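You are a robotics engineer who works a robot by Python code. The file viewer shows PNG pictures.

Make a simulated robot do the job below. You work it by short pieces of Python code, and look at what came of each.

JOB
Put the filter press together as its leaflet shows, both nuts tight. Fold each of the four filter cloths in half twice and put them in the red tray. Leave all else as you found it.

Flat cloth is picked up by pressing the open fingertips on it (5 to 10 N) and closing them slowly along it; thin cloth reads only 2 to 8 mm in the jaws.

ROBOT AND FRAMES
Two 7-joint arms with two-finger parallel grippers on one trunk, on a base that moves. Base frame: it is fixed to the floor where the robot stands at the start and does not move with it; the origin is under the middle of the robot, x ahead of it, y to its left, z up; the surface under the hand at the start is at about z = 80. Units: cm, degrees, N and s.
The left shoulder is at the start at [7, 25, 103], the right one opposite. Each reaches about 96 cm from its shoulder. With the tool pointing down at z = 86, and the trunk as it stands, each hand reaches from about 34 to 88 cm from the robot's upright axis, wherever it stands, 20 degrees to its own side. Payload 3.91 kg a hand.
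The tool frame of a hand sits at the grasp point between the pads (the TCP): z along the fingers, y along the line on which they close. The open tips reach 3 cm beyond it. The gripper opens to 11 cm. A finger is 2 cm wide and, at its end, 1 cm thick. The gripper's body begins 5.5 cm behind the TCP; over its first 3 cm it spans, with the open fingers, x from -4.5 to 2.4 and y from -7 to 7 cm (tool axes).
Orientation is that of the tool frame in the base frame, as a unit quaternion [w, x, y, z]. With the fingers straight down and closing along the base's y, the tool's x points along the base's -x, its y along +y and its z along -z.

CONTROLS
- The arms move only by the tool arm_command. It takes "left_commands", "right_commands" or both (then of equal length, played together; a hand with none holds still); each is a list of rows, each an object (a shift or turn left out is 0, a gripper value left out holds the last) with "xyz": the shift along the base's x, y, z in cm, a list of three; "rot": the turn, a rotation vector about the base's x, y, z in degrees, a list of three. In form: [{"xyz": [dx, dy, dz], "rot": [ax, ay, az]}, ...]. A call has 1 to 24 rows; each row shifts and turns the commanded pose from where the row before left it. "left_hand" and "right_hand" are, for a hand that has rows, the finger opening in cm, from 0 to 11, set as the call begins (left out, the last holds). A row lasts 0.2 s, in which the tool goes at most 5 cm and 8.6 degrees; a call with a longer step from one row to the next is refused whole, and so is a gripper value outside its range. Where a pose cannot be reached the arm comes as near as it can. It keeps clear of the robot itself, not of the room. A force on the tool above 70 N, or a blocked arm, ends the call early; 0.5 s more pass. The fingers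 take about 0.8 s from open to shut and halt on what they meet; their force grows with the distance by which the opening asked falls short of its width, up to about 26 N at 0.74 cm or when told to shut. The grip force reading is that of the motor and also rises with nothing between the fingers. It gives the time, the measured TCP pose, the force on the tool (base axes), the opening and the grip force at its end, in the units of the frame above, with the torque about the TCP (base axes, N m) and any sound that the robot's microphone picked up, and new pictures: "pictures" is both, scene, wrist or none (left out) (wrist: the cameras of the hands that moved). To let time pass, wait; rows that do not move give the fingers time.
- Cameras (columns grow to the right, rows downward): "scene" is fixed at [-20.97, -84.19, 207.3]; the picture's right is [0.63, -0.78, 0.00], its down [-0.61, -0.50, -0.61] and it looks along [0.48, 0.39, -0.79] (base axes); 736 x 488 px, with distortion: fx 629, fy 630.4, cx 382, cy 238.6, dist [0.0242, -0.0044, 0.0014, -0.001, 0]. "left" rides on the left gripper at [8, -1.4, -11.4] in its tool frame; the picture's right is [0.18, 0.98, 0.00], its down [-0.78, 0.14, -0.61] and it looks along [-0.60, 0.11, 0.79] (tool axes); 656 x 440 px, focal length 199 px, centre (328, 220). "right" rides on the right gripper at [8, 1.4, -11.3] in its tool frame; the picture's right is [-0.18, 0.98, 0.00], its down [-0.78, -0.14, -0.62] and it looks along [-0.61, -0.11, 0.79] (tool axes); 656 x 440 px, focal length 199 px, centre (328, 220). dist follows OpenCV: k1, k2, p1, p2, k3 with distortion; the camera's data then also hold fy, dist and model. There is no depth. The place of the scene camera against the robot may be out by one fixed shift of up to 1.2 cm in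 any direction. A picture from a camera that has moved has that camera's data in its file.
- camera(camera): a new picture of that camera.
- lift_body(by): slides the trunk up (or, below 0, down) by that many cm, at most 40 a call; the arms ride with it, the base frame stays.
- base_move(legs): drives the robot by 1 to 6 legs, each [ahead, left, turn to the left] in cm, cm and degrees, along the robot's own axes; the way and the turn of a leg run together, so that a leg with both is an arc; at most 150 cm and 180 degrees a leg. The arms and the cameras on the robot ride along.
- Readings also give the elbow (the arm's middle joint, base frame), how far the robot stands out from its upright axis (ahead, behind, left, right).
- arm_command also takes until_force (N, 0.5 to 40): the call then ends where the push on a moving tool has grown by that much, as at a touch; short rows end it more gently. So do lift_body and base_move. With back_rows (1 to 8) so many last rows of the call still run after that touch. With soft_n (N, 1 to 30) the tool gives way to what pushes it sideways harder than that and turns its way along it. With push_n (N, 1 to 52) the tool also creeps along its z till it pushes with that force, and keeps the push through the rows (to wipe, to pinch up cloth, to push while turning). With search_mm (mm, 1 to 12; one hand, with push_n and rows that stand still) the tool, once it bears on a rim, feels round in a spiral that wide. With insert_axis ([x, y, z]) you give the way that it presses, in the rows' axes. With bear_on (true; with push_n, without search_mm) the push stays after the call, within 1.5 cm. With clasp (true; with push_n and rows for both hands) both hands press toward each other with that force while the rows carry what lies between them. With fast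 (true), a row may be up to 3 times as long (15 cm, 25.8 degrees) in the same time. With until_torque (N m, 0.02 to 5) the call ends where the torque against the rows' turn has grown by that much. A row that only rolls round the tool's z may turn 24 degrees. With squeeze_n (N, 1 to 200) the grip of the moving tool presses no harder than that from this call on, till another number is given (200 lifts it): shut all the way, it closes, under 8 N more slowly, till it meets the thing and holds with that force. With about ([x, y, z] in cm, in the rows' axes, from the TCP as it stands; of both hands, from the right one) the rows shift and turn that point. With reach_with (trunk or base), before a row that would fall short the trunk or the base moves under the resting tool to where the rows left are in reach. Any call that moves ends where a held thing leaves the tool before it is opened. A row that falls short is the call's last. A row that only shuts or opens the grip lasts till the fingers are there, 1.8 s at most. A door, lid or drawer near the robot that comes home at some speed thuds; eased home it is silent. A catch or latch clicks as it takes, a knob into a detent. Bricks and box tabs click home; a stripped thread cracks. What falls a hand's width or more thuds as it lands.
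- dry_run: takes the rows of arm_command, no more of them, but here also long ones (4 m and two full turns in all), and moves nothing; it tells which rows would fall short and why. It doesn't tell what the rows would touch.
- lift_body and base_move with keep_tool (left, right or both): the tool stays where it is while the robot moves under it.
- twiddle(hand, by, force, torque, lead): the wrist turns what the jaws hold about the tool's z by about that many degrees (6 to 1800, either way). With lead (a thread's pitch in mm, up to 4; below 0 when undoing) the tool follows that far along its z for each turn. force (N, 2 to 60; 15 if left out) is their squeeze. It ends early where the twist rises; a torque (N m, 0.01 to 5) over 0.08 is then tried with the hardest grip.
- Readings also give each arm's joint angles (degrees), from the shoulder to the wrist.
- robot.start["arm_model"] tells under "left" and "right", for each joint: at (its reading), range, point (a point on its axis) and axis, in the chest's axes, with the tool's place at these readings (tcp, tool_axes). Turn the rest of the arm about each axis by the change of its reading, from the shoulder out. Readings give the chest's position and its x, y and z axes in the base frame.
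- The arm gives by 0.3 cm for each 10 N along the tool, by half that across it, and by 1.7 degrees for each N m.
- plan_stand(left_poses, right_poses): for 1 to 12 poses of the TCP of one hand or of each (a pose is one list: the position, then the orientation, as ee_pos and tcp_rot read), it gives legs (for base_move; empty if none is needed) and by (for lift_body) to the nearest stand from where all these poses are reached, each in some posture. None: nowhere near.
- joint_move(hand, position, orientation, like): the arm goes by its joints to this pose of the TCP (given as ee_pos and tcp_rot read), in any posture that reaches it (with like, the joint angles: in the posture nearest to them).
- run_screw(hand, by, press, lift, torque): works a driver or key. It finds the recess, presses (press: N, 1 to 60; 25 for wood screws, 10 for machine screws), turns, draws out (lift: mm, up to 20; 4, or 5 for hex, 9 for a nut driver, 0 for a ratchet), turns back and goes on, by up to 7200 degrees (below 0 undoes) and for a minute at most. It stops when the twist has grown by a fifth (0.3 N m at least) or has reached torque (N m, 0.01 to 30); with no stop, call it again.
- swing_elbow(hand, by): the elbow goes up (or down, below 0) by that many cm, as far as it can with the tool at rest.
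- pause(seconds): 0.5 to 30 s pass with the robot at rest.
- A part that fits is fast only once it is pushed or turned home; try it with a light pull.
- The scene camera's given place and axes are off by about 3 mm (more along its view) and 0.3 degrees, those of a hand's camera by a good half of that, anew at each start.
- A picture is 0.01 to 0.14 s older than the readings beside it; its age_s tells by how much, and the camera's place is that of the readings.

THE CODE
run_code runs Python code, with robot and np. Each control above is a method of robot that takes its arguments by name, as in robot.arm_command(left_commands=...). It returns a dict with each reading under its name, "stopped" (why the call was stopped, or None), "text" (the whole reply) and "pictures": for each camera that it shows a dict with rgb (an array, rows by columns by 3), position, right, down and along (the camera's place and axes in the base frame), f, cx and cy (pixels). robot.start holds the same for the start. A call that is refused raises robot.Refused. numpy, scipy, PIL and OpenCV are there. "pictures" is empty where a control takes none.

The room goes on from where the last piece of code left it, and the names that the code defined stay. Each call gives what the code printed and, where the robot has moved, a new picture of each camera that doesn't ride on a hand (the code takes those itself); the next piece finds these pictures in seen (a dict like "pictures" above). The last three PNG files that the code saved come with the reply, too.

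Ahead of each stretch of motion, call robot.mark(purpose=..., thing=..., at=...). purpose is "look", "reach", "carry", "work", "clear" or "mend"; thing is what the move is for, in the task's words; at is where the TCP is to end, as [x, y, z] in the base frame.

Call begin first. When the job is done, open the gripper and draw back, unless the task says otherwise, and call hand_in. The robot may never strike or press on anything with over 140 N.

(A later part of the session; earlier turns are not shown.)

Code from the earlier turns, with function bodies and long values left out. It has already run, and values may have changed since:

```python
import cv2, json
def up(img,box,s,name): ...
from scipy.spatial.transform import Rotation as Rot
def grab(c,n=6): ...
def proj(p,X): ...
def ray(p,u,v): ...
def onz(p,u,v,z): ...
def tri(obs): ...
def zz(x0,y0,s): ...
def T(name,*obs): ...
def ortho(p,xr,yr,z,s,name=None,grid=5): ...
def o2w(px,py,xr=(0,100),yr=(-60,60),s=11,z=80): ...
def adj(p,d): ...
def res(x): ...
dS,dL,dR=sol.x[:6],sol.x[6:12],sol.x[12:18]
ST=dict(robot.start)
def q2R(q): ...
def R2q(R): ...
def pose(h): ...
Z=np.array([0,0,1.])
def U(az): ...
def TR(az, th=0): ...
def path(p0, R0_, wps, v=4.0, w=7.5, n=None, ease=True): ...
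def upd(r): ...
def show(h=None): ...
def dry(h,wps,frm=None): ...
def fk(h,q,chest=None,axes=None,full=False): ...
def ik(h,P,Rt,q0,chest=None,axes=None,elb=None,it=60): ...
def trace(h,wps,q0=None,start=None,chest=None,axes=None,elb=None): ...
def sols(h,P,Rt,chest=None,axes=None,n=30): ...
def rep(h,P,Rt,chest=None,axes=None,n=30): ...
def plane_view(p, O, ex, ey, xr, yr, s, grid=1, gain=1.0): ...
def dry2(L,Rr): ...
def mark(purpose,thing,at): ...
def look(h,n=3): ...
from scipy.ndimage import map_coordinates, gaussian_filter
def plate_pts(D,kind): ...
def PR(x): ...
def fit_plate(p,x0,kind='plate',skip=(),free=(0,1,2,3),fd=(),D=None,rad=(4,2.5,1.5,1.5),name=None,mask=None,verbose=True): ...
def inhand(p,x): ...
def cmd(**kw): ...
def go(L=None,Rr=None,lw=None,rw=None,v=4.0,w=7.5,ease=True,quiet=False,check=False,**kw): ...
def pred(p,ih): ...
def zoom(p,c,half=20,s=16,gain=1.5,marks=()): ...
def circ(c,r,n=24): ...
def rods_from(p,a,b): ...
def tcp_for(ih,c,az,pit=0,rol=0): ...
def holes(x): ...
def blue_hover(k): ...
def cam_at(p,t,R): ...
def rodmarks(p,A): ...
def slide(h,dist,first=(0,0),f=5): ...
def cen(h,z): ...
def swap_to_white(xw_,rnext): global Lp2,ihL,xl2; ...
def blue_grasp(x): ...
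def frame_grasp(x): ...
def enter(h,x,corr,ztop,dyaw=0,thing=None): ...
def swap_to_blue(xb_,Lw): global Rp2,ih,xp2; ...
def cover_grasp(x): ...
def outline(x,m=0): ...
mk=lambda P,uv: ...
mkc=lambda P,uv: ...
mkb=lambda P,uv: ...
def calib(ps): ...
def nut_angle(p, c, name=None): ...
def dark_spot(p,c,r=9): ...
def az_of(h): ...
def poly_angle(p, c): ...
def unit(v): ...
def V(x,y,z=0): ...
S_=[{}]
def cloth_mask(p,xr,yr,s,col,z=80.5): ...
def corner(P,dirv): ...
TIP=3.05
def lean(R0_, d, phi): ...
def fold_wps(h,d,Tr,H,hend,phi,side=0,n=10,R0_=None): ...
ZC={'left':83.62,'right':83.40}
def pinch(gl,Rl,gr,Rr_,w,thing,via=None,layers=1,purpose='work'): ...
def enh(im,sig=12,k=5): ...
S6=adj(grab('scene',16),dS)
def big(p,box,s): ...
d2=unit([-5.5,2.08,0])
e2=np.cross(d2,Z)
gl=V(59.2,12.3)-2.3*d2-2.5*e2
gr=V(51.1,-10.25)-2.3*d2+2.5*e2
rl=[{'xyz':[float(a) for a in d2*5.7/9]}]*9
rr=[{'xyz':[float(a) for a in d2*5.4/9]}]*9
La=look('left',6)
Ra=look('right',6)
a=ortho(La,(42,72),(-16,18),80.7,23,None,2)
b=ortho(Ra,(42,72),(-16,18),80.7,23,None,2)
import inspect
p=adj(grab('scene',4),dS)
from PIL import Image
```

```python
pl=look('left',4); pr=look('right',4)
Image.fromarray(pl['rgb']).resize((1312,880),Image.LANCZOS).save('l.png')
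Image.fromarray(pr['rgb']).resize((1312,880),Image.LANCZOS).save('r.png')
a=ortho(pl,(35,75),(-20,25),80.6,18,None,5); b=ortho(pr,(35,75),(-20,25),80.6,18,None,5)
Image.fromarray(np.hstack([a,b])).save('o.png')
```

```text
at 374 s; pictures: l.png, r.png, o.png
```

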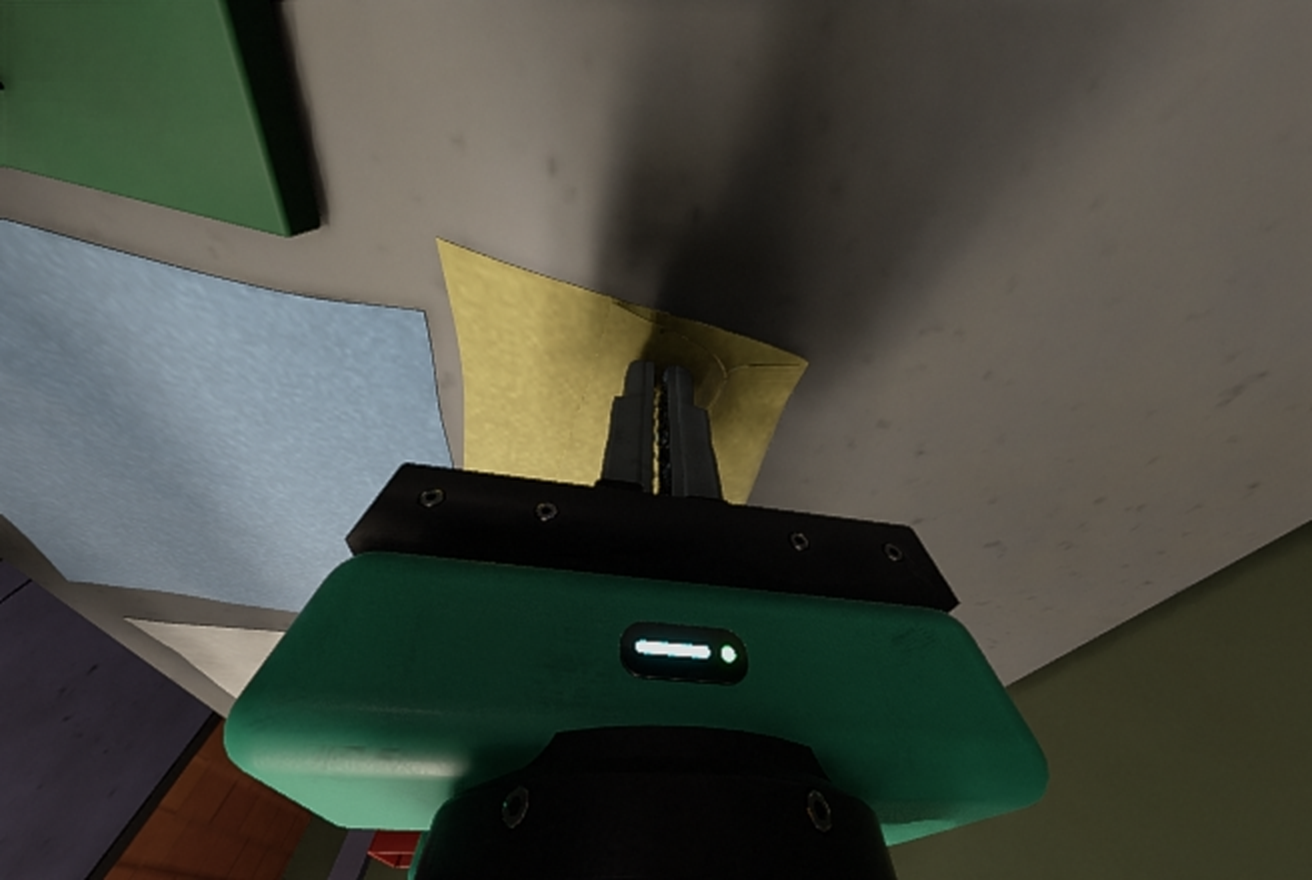

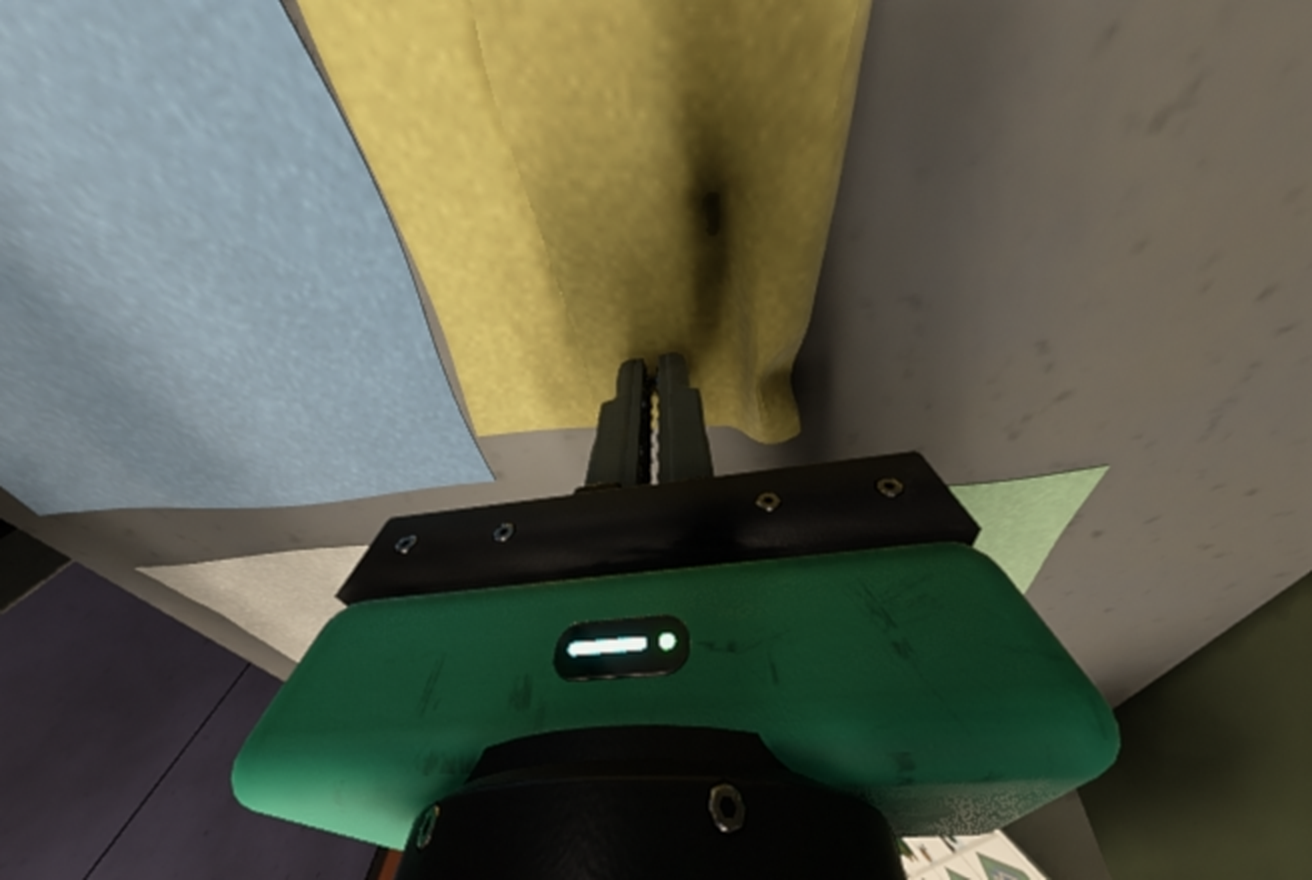

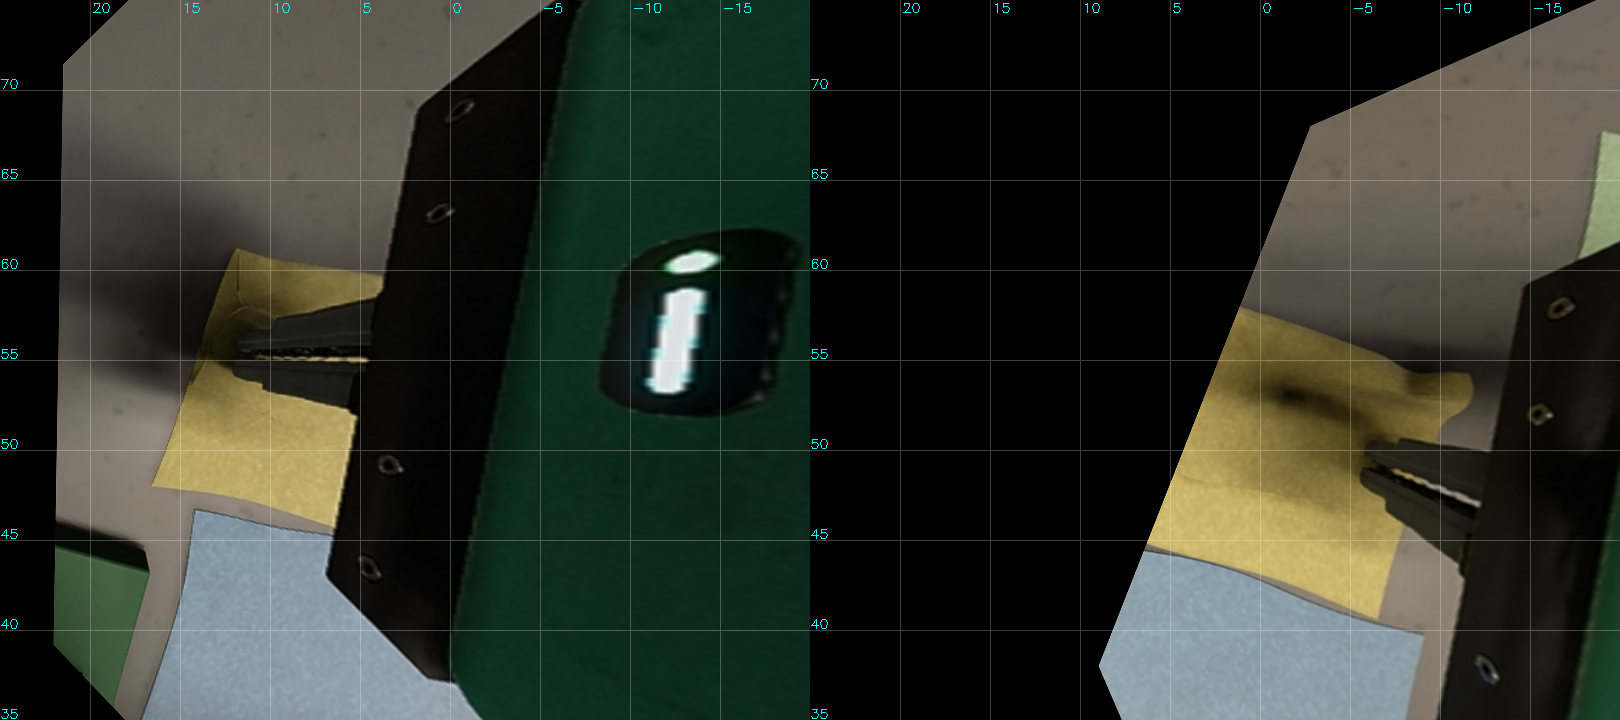

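```python
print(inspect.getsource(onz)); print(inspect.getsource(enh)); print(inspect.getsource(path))
for q in [(490,90),(525,190),(555,270),(575,370),(400,230),(445,340),(478,435),(495,480),(440,350),(580,427)]:
    print('R',q,np.round(onz(pr,np.array(q)/2,80.35),2))
for q in [(437,237),(455,320),(464,390),(464,465),(612,300),(424,310),(808,362)]:
    print('L',q,np.round(onz(pl,np.array(q)/2,80.57),2))
a=ortho(pl,(44,64),(2,20),80.57,40,None,2); b=ortho(pr,(38,58),(-13,5),80.35,40,None,2)
Image.fromarray(np.hstack([a,b])).save('o.png')
```

```text
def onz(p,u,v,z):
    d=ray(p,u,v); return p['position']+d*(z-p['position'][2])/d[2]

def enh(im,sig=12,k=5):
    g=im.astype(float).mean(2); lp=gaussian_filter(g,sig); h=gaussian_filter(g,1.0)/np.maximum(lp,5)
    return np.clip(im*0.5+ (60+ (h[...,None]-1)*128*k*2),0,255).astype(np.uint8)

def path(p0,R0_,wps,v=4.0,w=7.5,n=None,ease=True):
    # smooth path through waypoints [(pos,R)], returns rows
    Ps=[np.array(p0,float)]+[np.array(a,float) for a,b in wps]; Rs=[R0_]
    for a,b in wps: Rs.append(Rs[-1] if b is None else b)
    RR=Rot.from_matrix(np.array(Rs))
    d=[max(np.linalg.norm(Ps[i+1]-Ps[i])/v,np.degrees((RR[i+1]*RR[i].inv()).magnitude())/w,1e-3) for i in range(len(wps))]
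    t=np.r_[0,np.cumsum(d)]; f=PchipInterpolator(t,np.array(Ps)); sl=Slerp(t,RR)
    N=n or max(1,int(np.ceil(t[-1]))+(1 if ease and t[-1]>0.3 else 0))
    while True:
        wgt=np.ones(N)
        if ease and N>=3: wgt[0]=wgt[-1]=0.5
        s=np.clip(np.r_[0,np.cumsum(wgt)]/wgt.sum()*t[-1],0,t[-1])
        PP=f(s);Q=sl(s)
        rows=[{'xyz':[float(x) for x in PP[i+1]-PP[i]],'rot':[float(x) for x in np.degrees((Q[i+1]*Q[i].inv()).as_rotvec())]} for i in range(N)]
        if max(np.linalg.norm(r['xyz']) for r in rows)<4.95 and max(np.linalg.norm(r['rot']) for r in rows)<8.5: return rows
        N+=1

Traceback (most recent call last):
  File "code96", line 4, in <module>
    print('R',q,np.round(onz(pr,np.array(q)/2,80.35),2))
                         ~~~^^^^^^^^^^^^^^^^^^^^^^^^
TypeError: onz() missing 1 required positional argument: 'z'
at 374 s; pictures: none, as the robot has not moved
```

```python
for q in [(490,90),(525,190),(555,270),(575,370),(400,230),(445,340),(478,435),(495,480),(440,350),(580,427)]:
    print('R',q,np.round(onz(pr,q[0]/2,q[1]/2,80.35),2))
for q in [(437,237),(455,320),(464,390),(464,465),(612,300),(424,310),(808,362)]:
    print('L',q,np.round(onz(pl,q[0]/2,q[1]/2,80.57),2))
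a=ortho(pl,(44,64),(2,20),80.57,40,None,2); b=ortho(pr,(38,58),(-13,5),80.35,40,None,2)
Image.fromarray(np.hstack([enh(a,20,3),enh(b,20,3)])).save('o.png')
```

```text
R (490, 90) [48.16  3.21 80.35]
R (525, 190) [47.76  0.84 80.35]
R (555, 270) [47.42 -1.57 80.35]
R (575, 370) [46.21 -5.26 80.35]
R (400, 230) [43.3   1.39 80.35]
R (445, 340) [42.13 -2.27 80.35]
R (478, 435) [40.46 -6.57 80.35]
R (495, 480) [39.5  -9.24 80.35]
R (440, 350) [41.66 -2.54 80.35]
R (580, 427) [45.04 -7.88 80.35]
L (437, 237) [48.02 16.6  80.57]
L (455, 320) [47.7  13.81 80.57]
L (464, 390) [47.09 10.82 80.57]
L (464, 465) [45.78  6.67 80.57]
L (612, 300) [53.59 14.45 80.57]
L (424, 310) [46.69 14.2  80.57]
L (808, 362) [61.18 11.87 80.57]
at 374 s; pictures: o.png
```

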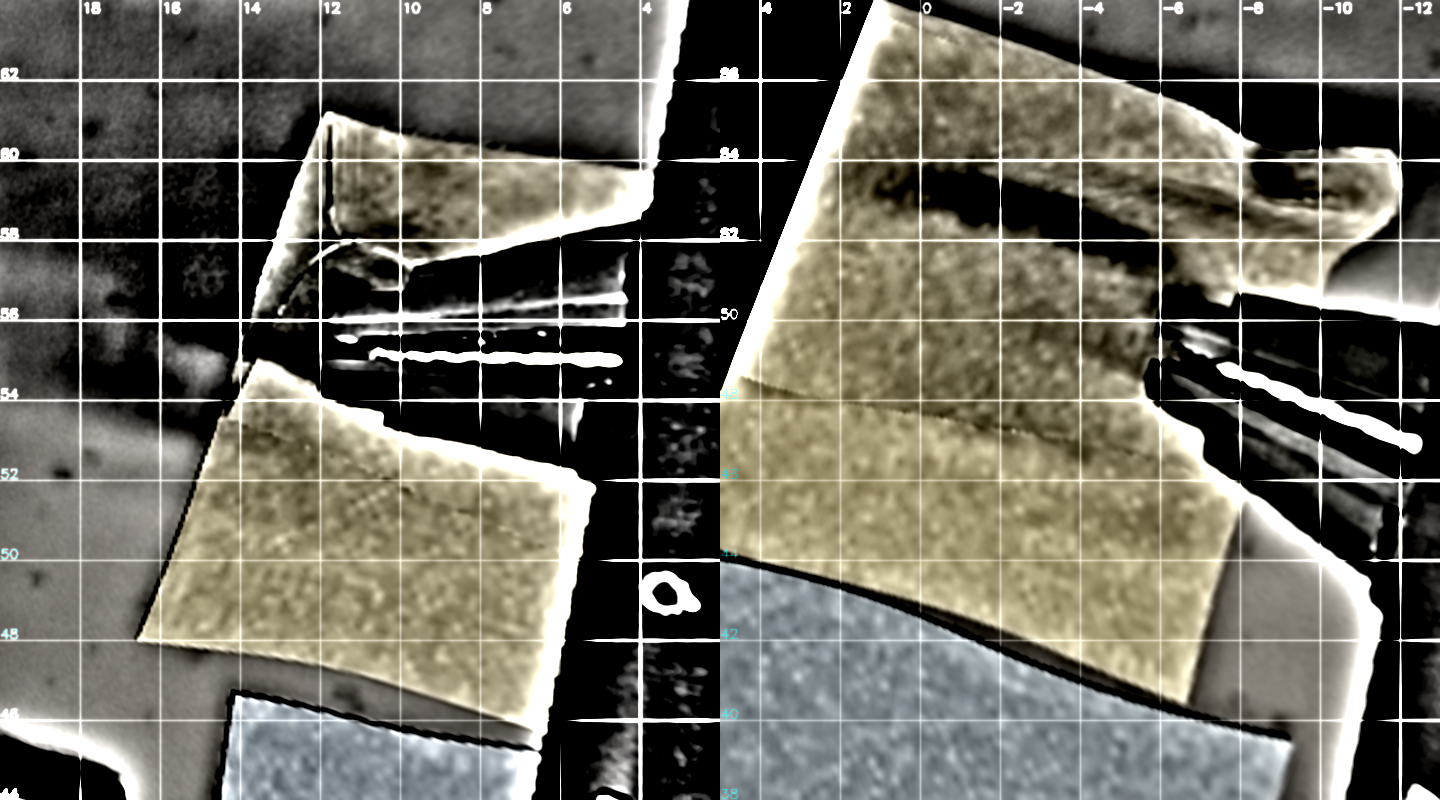

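```python
gl=V(50.5,13.3,0); gr=V(44.05,-5.4,0); Rk=TR(71)
pL,RL=pose('left'); pR,RR_=pose('right')
mark('mend','yellow filter cloth',V(50.5,13.3,83.6))
go(L=[(pL+1.5*Z,None),(V(52,12.7,85.8),Rk)],Rr=[(pR+1.5*Z,None),(V(45.5,-5.8,85.6),Rk)],v=3,quiet=True,check=True)
pinch(gl,Rk,gr,Rk,3.0,'yellow filter cloth',purpose='mend')
pl=look('left',2); pr=look('right',2)
Image.fromarray(np.vstack([pl['rgb'],pr['rgb']])).resize((984,1320),Image.LANCZOS).save('lr.png')
```

```text
[0.6, 1.0, 9.8] [0.4, 0.1, 5.9]
left pos [50.51, 13.26, 83.5] F [0.6, 0.0, 7.1] M [0.03, -0.06, 0.01] w 0.0 20.0 j [98.9, 33.9, -121.6, 118.9, 83.1, -62.9, -24.5] elb [44.99, 45.9, 119.5]
right pos [44.1, -5.34, 83.4] F [-0.4, -0.1, 7.0] M [0.0, -0.11, -0.01] w 0.19 24.3 j [75.7, 27.9, -97.2, 123.2, -108.6, 86.0, 25.8] elb [46.19, -41.99, 106.09]
t 379.7 stopped None chest [4.45, 0.0, 115.25]
at 380 s; pictures: scene, lr.png
```

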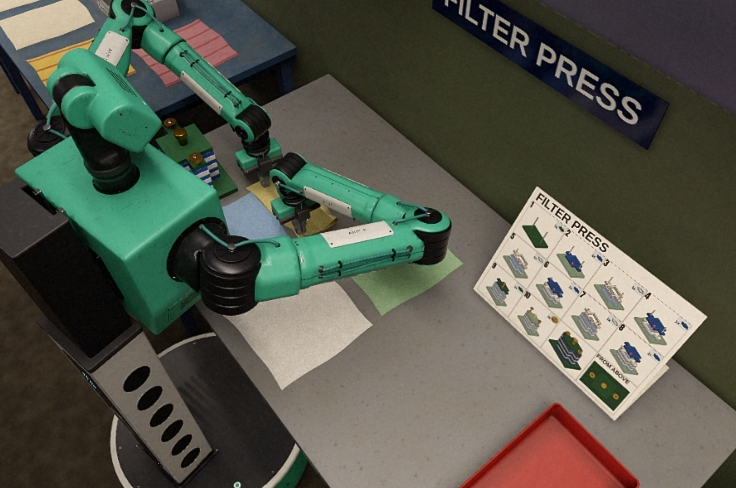

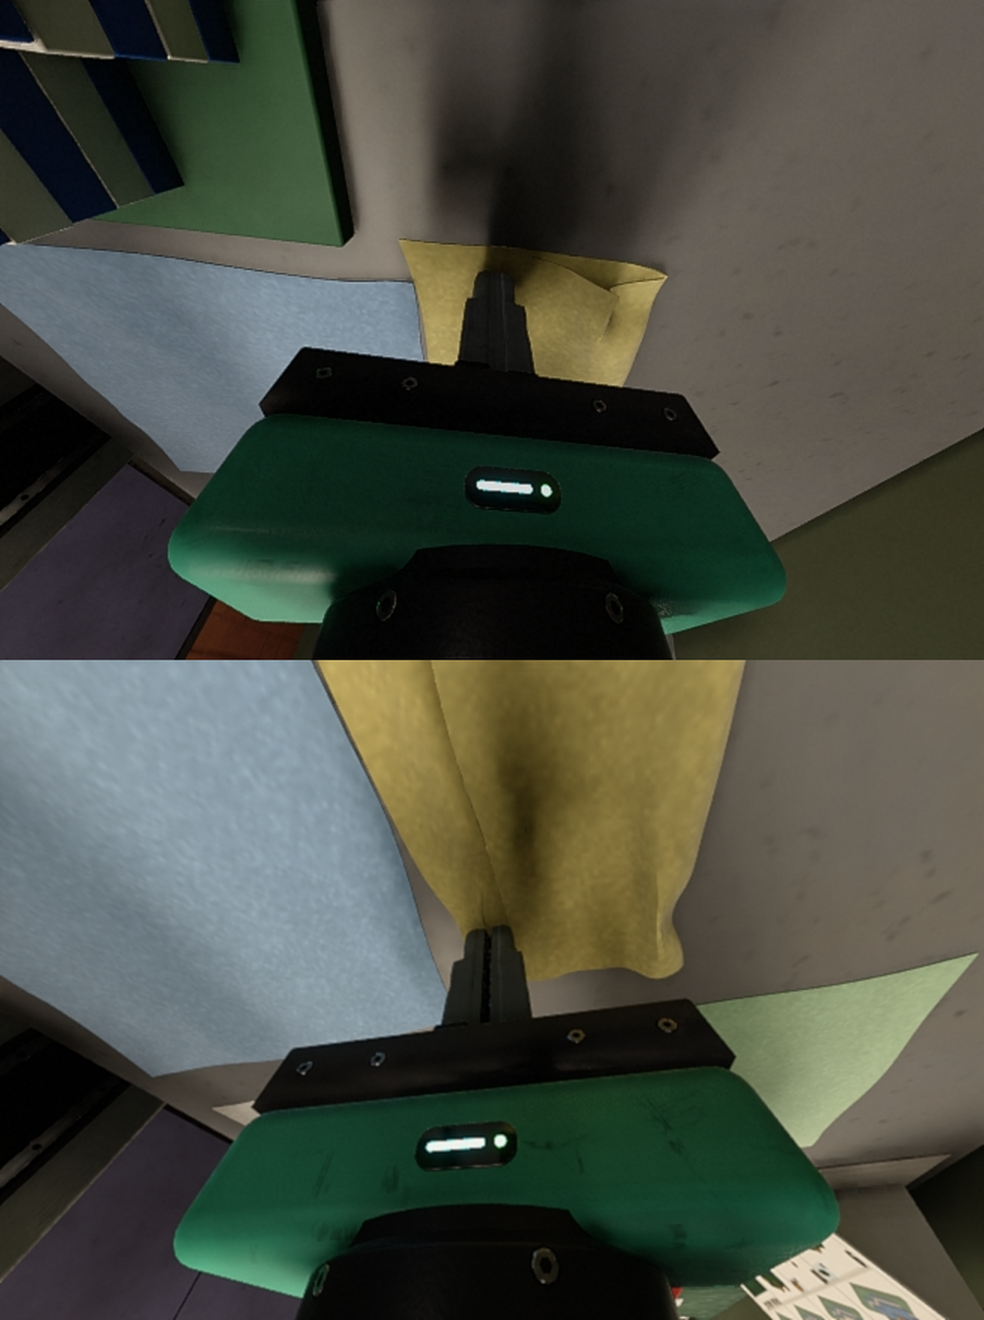

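```python
pl=look('left',6)
a=ortho(pl,(42,62),(2,20),80.57,40,None,2); a0=ortho(pl,(42,62),(2,20),80.57,40,None,0)
Image.fromarray(np.hstack([(255*(a/255.)**0.6).astype(np.uint8),enh(a0,20,3)])).save('o.png')
Image.fromarray(zoom(pl,(340,190),half=90,s=6,gain=1.8)).save('z.png')
print(np.round(pose('left')[1],3))
```

```text
[[ 0.328  0.945  0.002]
 [ 0.945 -0.328 -0.003]
 [-0.002  0.003 -1.   ]]
at 380 s; pictures: o.png, z.png
```

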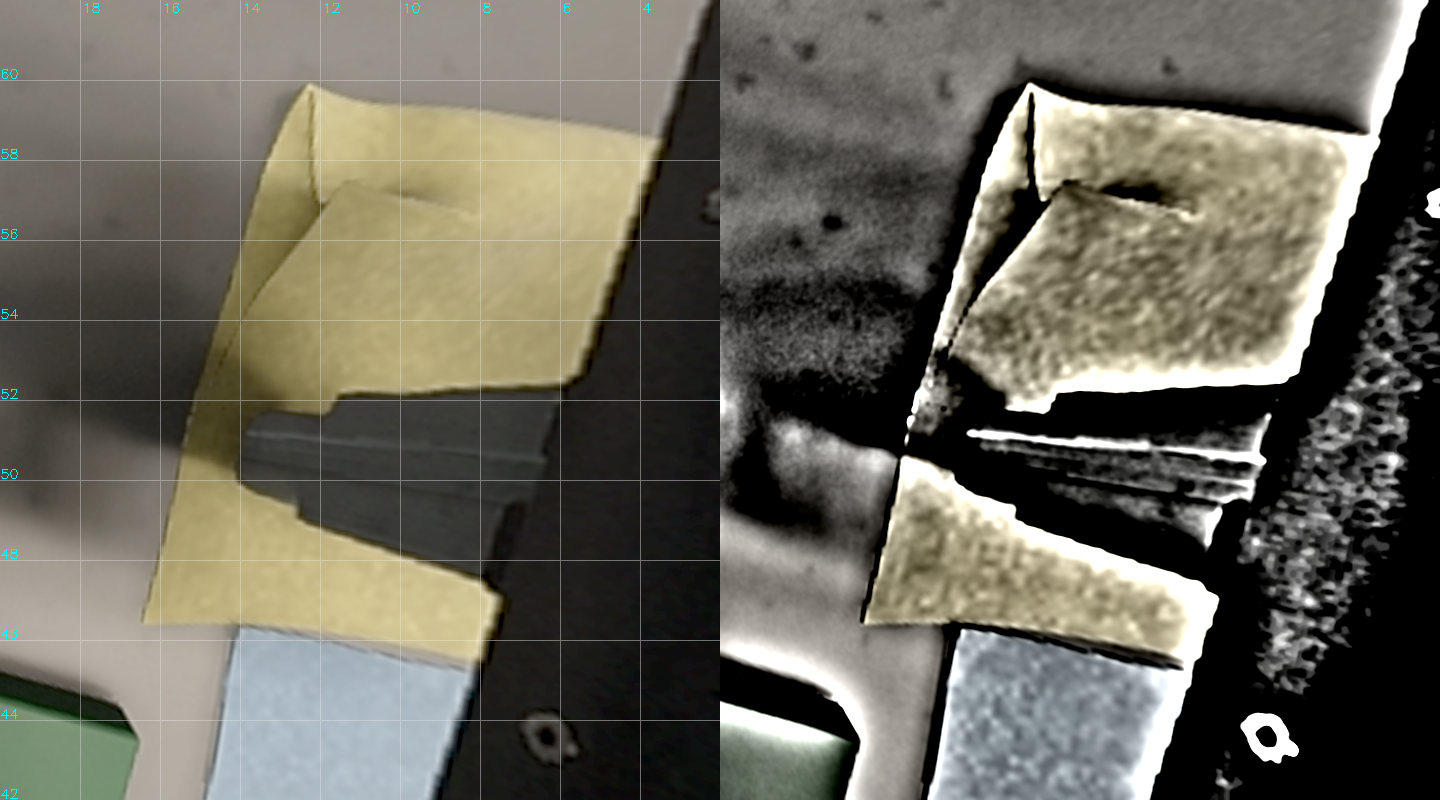

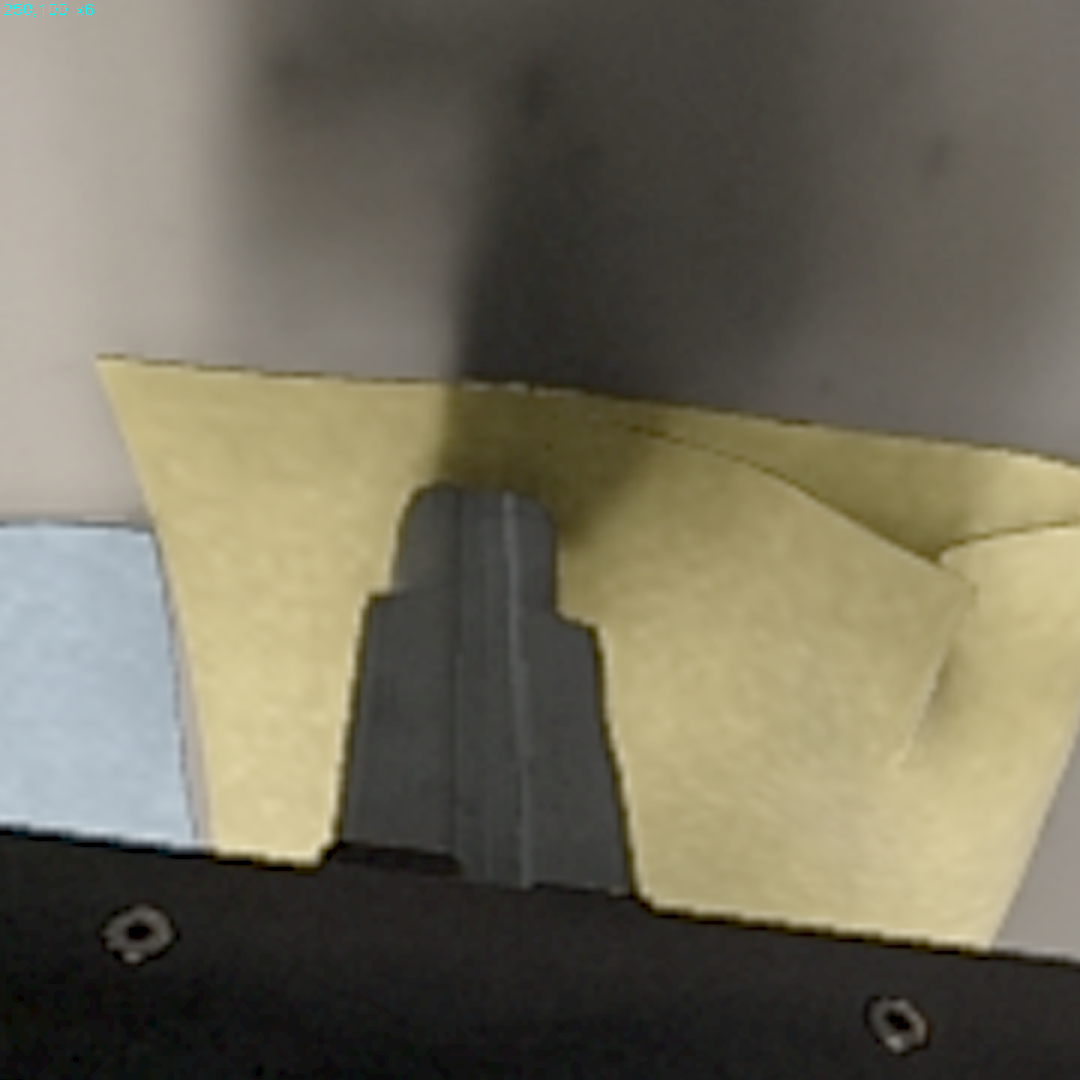

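```python
pL,RL=pose('left'); g=V(49.45,13.5,83.75); Rk=TR(75)
mark('mend','yellow filter cloth',g)
go(L=[(pL+V(-0.2,0,1.3),None)],v=2,quiet=True)
go(L=[(g+V(0.2,0,0.9),Rk),(g+0.2*Z,Rk)],lw=4.2,v=0.6,quiet=True); show('left')
M0=np.array(ST['left_wrist_torque']) if 'left_wrist_torque' in ST else None
print([k for k in ST if 'left' in k])
cmd(left_commands=S_*4,push_n=8); show('left')
pl=look('left',3); Image.fromarray(zoom(pl,(335,190),half=90,s=5,gain=1.8)).save('z.png')
```

```text
left pos [49.43, 13.52, 83.97] F [0.1, -0.1, 0.0] M [-0.01, 0.0, 0.01] w 4.19 0.1 j [99.2, 34.6, -121.2, 120.8, 82.9, -64.2, -19.0] elb [44.71, 46.31, 119.7]
t 382.3 stopped None chest [4.49, 0.02, 115.25]
['left_ee_pos', 'left_tcp_rot', 'left_wrist_force', 'left_moment', 'left_gripper_width', 'left_gripper_force', 'left_joint angles', 'left_elbow', 'trunk travel left (down, up)', "left joints allow a turn about the tool's z of", 'left_mean force', 'stopped in row 24 (left hand)', 'stopped in row 7 (left hand)', 'stopped in row 21 (left hand)', 'stopped in row 15 (left hand)', 'stopped in row 9 (left hand)', 'stopped in row 16 (left hand)', 'stopped in row 6 (left hand)']
left pos [49.47, 13.49, 83.5] F [-0.1, 1.0, 9.1] M [-0.03, -0.19, 0.02] w 4.19 0.0 j [98.6, 34.4, -121.5, 120.7, 81.7, -63.8, -18.5] elb [44.81, 46.19, 119.3]
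t 383.3 stopped None chest [4.43, 0.01, 115.27]
at 383 s; pictures: scene, z.png
```

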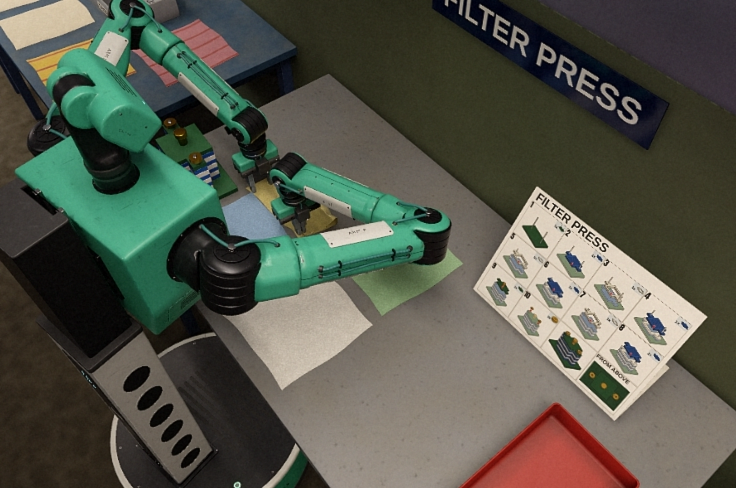

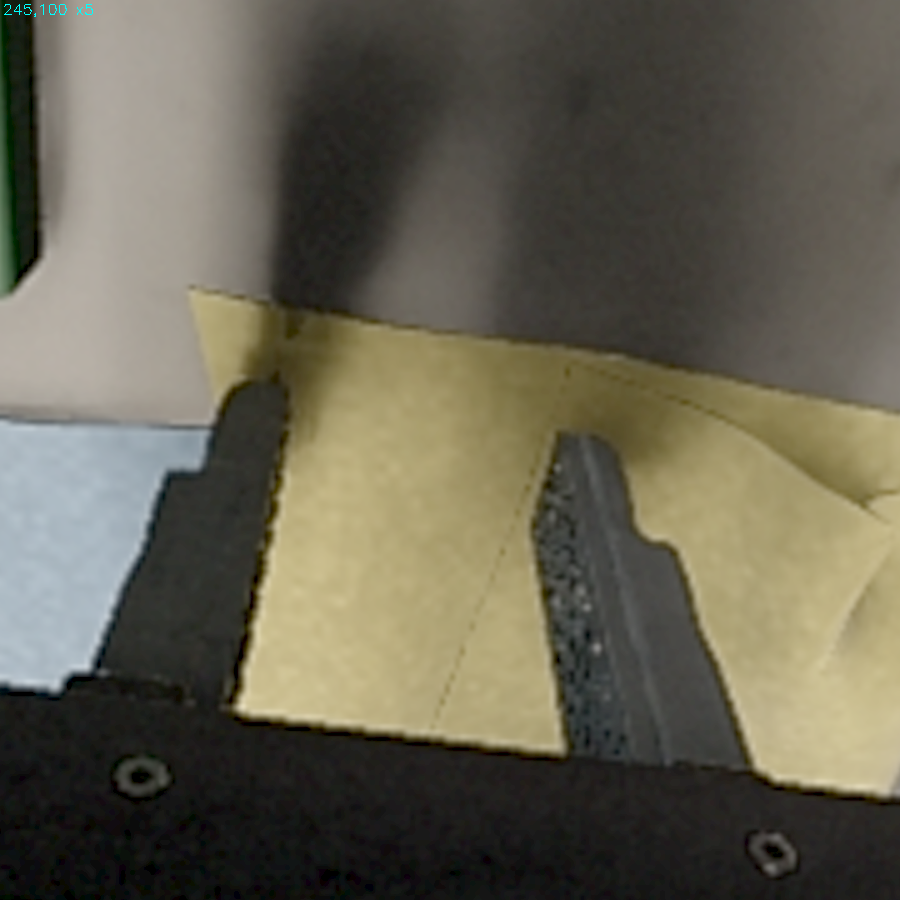

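```python
def imbalance(h):
    p,R=pose(h); F=np.array(ST[h+'_wrist_force']); M=np.array(ST[h+'_moment'])
    # lever of the load along the closing axis (cm), at the tips
    Mt=M-np.cross(TIP*R[:,2]/100,F)
    return float(100*(Mt@R[:,0])/(F@R[:,2])), float(-F@R[:,2])
print(imbalance('left'))
ax=-U(75)*0.65
cmd(left_commands=[{'rot':list(ax)},{'rot':list(ax)},{},{}],push_n=8); show('left'); print(imbalance('left'))
```

```text
(2.2097368061862253, 9.096657127510282)
left pos [49.5, 13.48, 83.46] F [0.9, 0.3, 9.9] M [0.03, 0.03, 0.0] w 4.19 0.0 j [98.5, 34.6, -121.6, 121.2, 80.2, -63.5, -17.6] elb [44.81, 46.31, 119.3]
t 384.3 stopped None chest [4.45, 0.0, 115.26]
(-0.6838029815417086, 9.87694477226812)
at 384 s; pictures: scene
```

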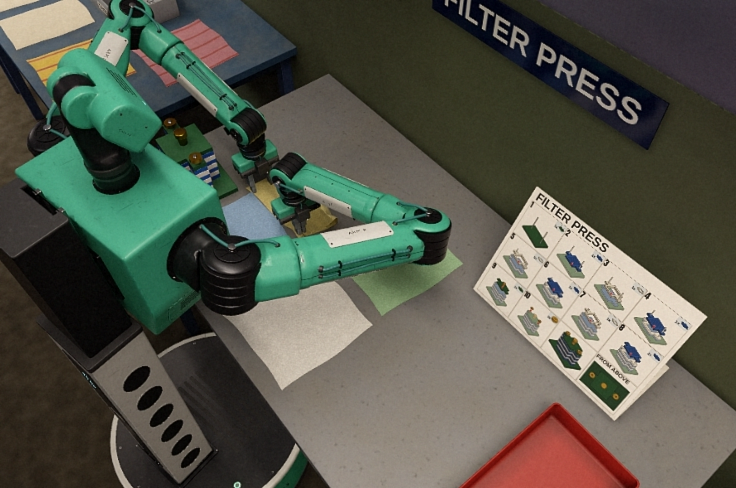

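```python
cmd(left_commands=S_*7,push_n=8,left_hand=0,squeeze_n=20); show()
pl=look('left',3); Image.fromarray(zoom(pl,(335,190),half=90,s=5,gain=1.8)).save('z.png')
```

```text
left pos [49.46, 13.48, 83.47] F [0.0, 0.0, 9.2] M [0.03, -0.06, 0.01] w 0.26 25.8 j [98.4, 34.8, -121.5, 121.4, 79.9, -63.6, -17.5] elb [44.71, 46.39, 119.2]
right pos [44.1, -5.35, 83.41] F [-0.1, 0.2, 5.8] M [0.01, -0.12, 0.0] w 0.19 24.0 j [75.7, 27.9, -97.2, 123.2, -108.6, 86.0, 25.8] elb [46.19, -41.99, 106.09]
t 387.4 stopped None chest [4.43, 0.0, 115.25]
at 387 s; pictures: scene, z.png
```

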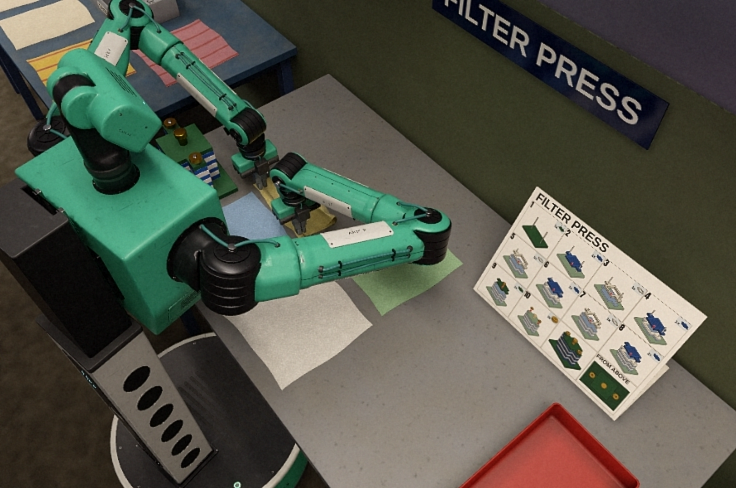

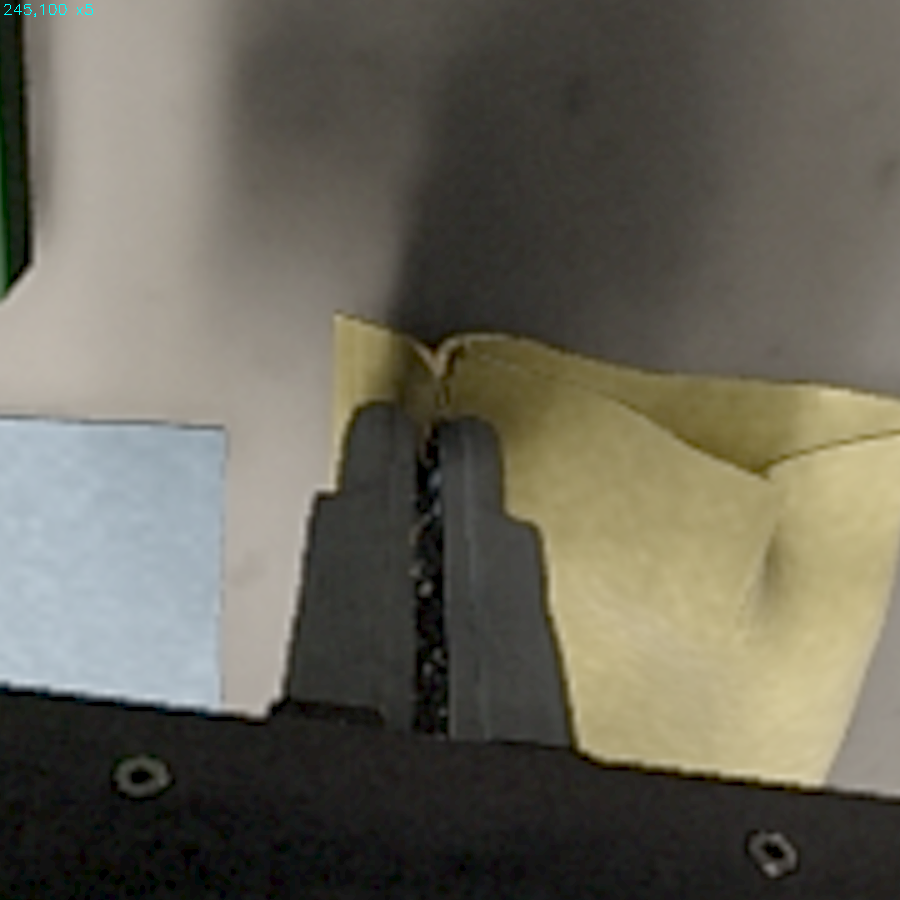

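```python
f_=U(-11); e_=U(79); cY=V(63,3,0)
pL,RL=pose('left'); pR,RR_=pose('right'); half=np.linalg.norm((pL-pR)[:2])/2; print(half)
def both(c,az,dz,half,Rl,Rr_):
    u=U(az); return (np.r_[(c+half*u)[:2],ZC['left']+dz],Rl),(np.r_[(c-half*u)[:2],ZC['right']+dz],Rr_)
c0=(pL+pR)/2; az0=np.degrees(np.arctan2(*(pL-pR)[[1,0]])); print(c0,az0)
W=[both(c0+2*f_,az0,7,half,TR(75),TR(74)),both(c0+7*f_,az0+2,18,half,TR(77),TR(77)),both(cY+2*f_,79,24,half+0.1,TR(79),TR(79)),both(cY+14*f_,79,24,half+0.1,TR(79),TR(79))]
mark('mend','yellow filter cloth',W[-1][0][0])
go(L=[w[0] for w in W],Rr=[w[1] for w in W],v=3,check=True)
p=adj(grab('scene',3),dS); Image.fromarray(zoom(p,proj(p,V(72,1,95)),half=80,s=6,gain=1.3)).save('z.png')
pl=look('left',2); pr=look('right',2)
Image.fromarray(np.vstack([pl['rgb'],pr['rgb']])).save('lr.png')
```

```text
9.789005312083551
[46.78   4.065 83.44 ] 74.11088282322022
left pos [78.65, 10.01, 107.23] F [0.0, -0.8, -0.2] M [-0.03, 0.0, -0.02] w 0.26 25.9 j [107.5, 13.9, -106.8, 57.2, 110.9, -88.9, -60.5] elb [48.81, 32.71, 126.52]
t 391.2 stopped None chest [4.66, -0.0, 115.16]
right pos [74.79, -9.41, 107.19] F [0.1, 1.0, 0.5] M [0.01, -0.01, -0.02] w 0.19 24.5 j [95.9, 18.8, -82.3, 68.3, -88.4, 100.9, -28.9] elb [49.41, -35.99, 119.39]
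t 391.2 stopped None chest [4.66, -0.0, 115.16]
at 393 s; pictures: scene, z.png, lr.png
```

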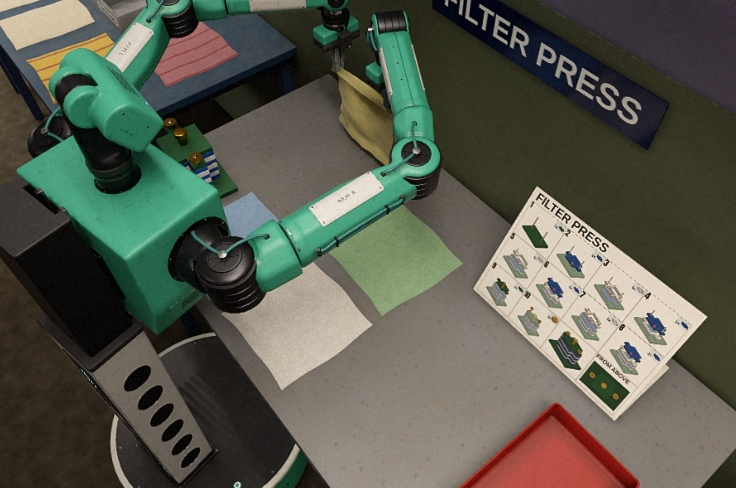

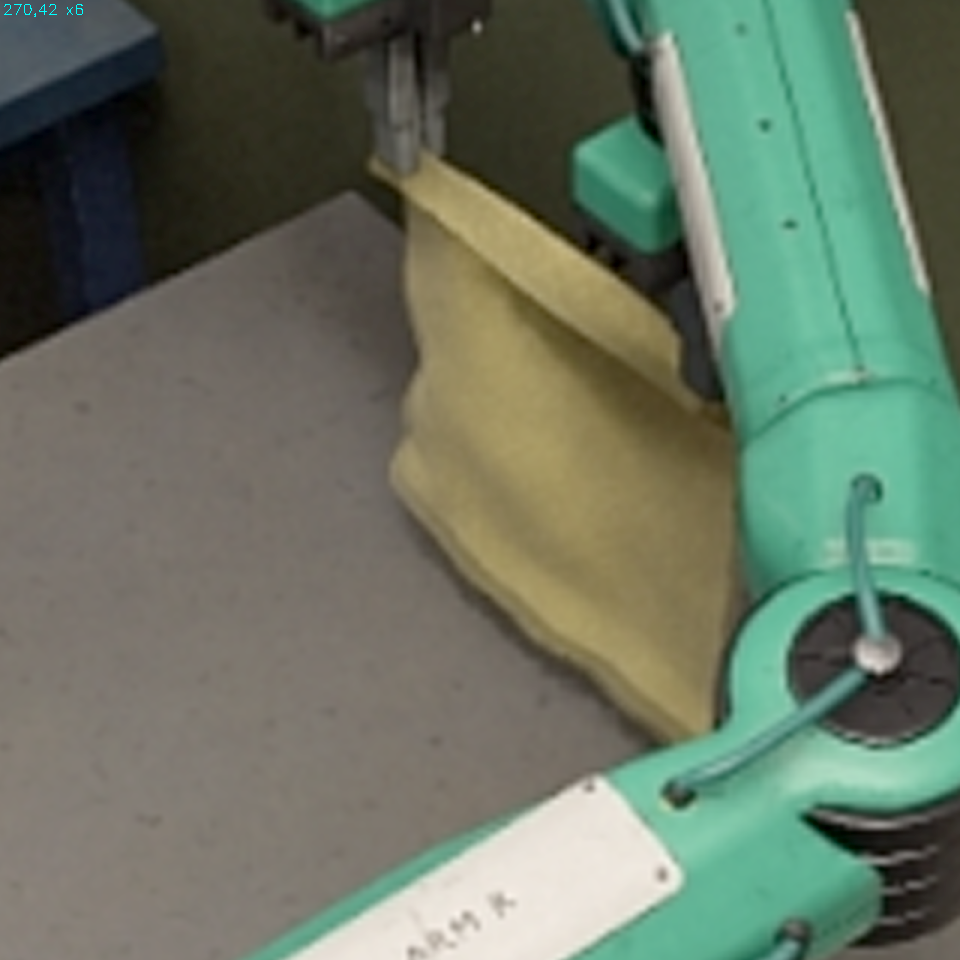

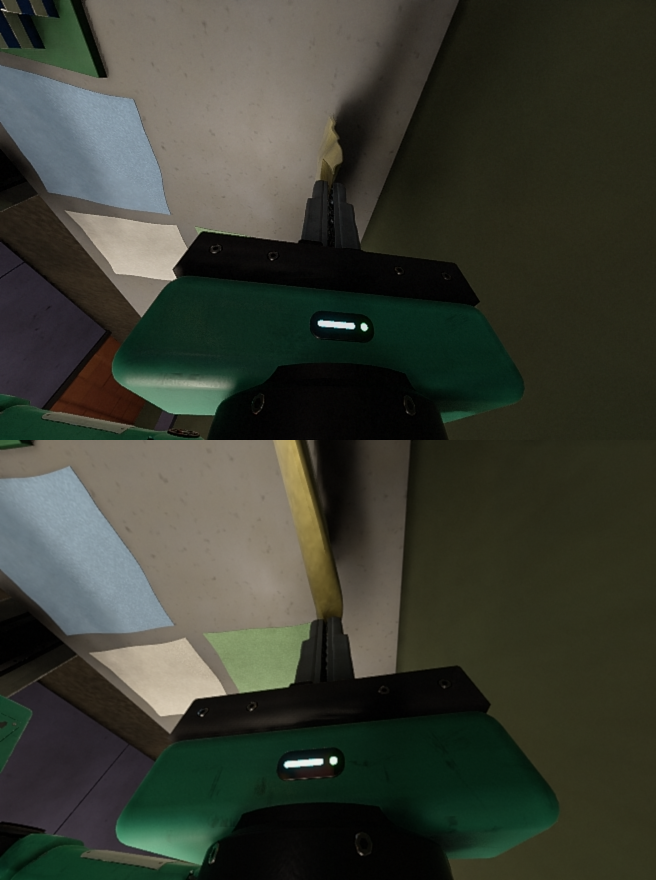

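```python
Rt=Rot.from_rotvec(-e_*np.radians(0.7)).as_matrix()@TR(79)
W=[both(cY+9*f_,79,16.5,half+0.1,TR(79),TR(79)),both(cY-6*f_,79,2.2,half+0.1,Rt,Rt),both(cY-8.5*f_,79,0.2,half+0.1,Rt,Rt)]
mark('mend','yellow filter cloth',W[-1][0][0])
go(L=[w[0] for w in W],Rr=[w[1] for w in W],v=2.4,check=True,quiet=True)
cmd(left_commands=S_*2,right_commands=S_*2,push_n=4); show()
p=adj(grab('scene',3),dS); Image.fromarray(zoom(p,proj(p,V(63,3,81)),half=80,s=6,gain=1.3)).save('z.png')
pl=look('left',2); pr=look('right',2)
a=ortho(pl,(42,84),(-16,24),80.57,18,None,5); b=ortho(pr,(42,84),(-16,24),80.35,18,None,5)
Image.fromarray((255*(np.hstack([a,b])/255.)**0.7).astype(np.uint8)).save('o.png')
```

```text
left pos [56.56, 14.4, 83.57] F [0.0, -1.9, 0.2] M [-0.06, 0.01, 0.0] w 0.26 26.2 j [98.6, 33.4, -120.5, 109.3, 87.8, -63.4, -26.4] elb [45.2, 45.61, 119.39]
right pos [52.82, -5.06, 83.5] F [-0.3, 2.0, 3.5] M [0.03, -0.04, -0.01] w 0.19 24.6 j [76.7, 27.1, -94.3, 110.2, -105.4, 84.3, 5.4] elb [46.58, -41.51, 106.8]
t 397.4 stopped None chest [4.55, 0.02, 115.25]
at 397 s; pictures: scene, z.png, o.png
```

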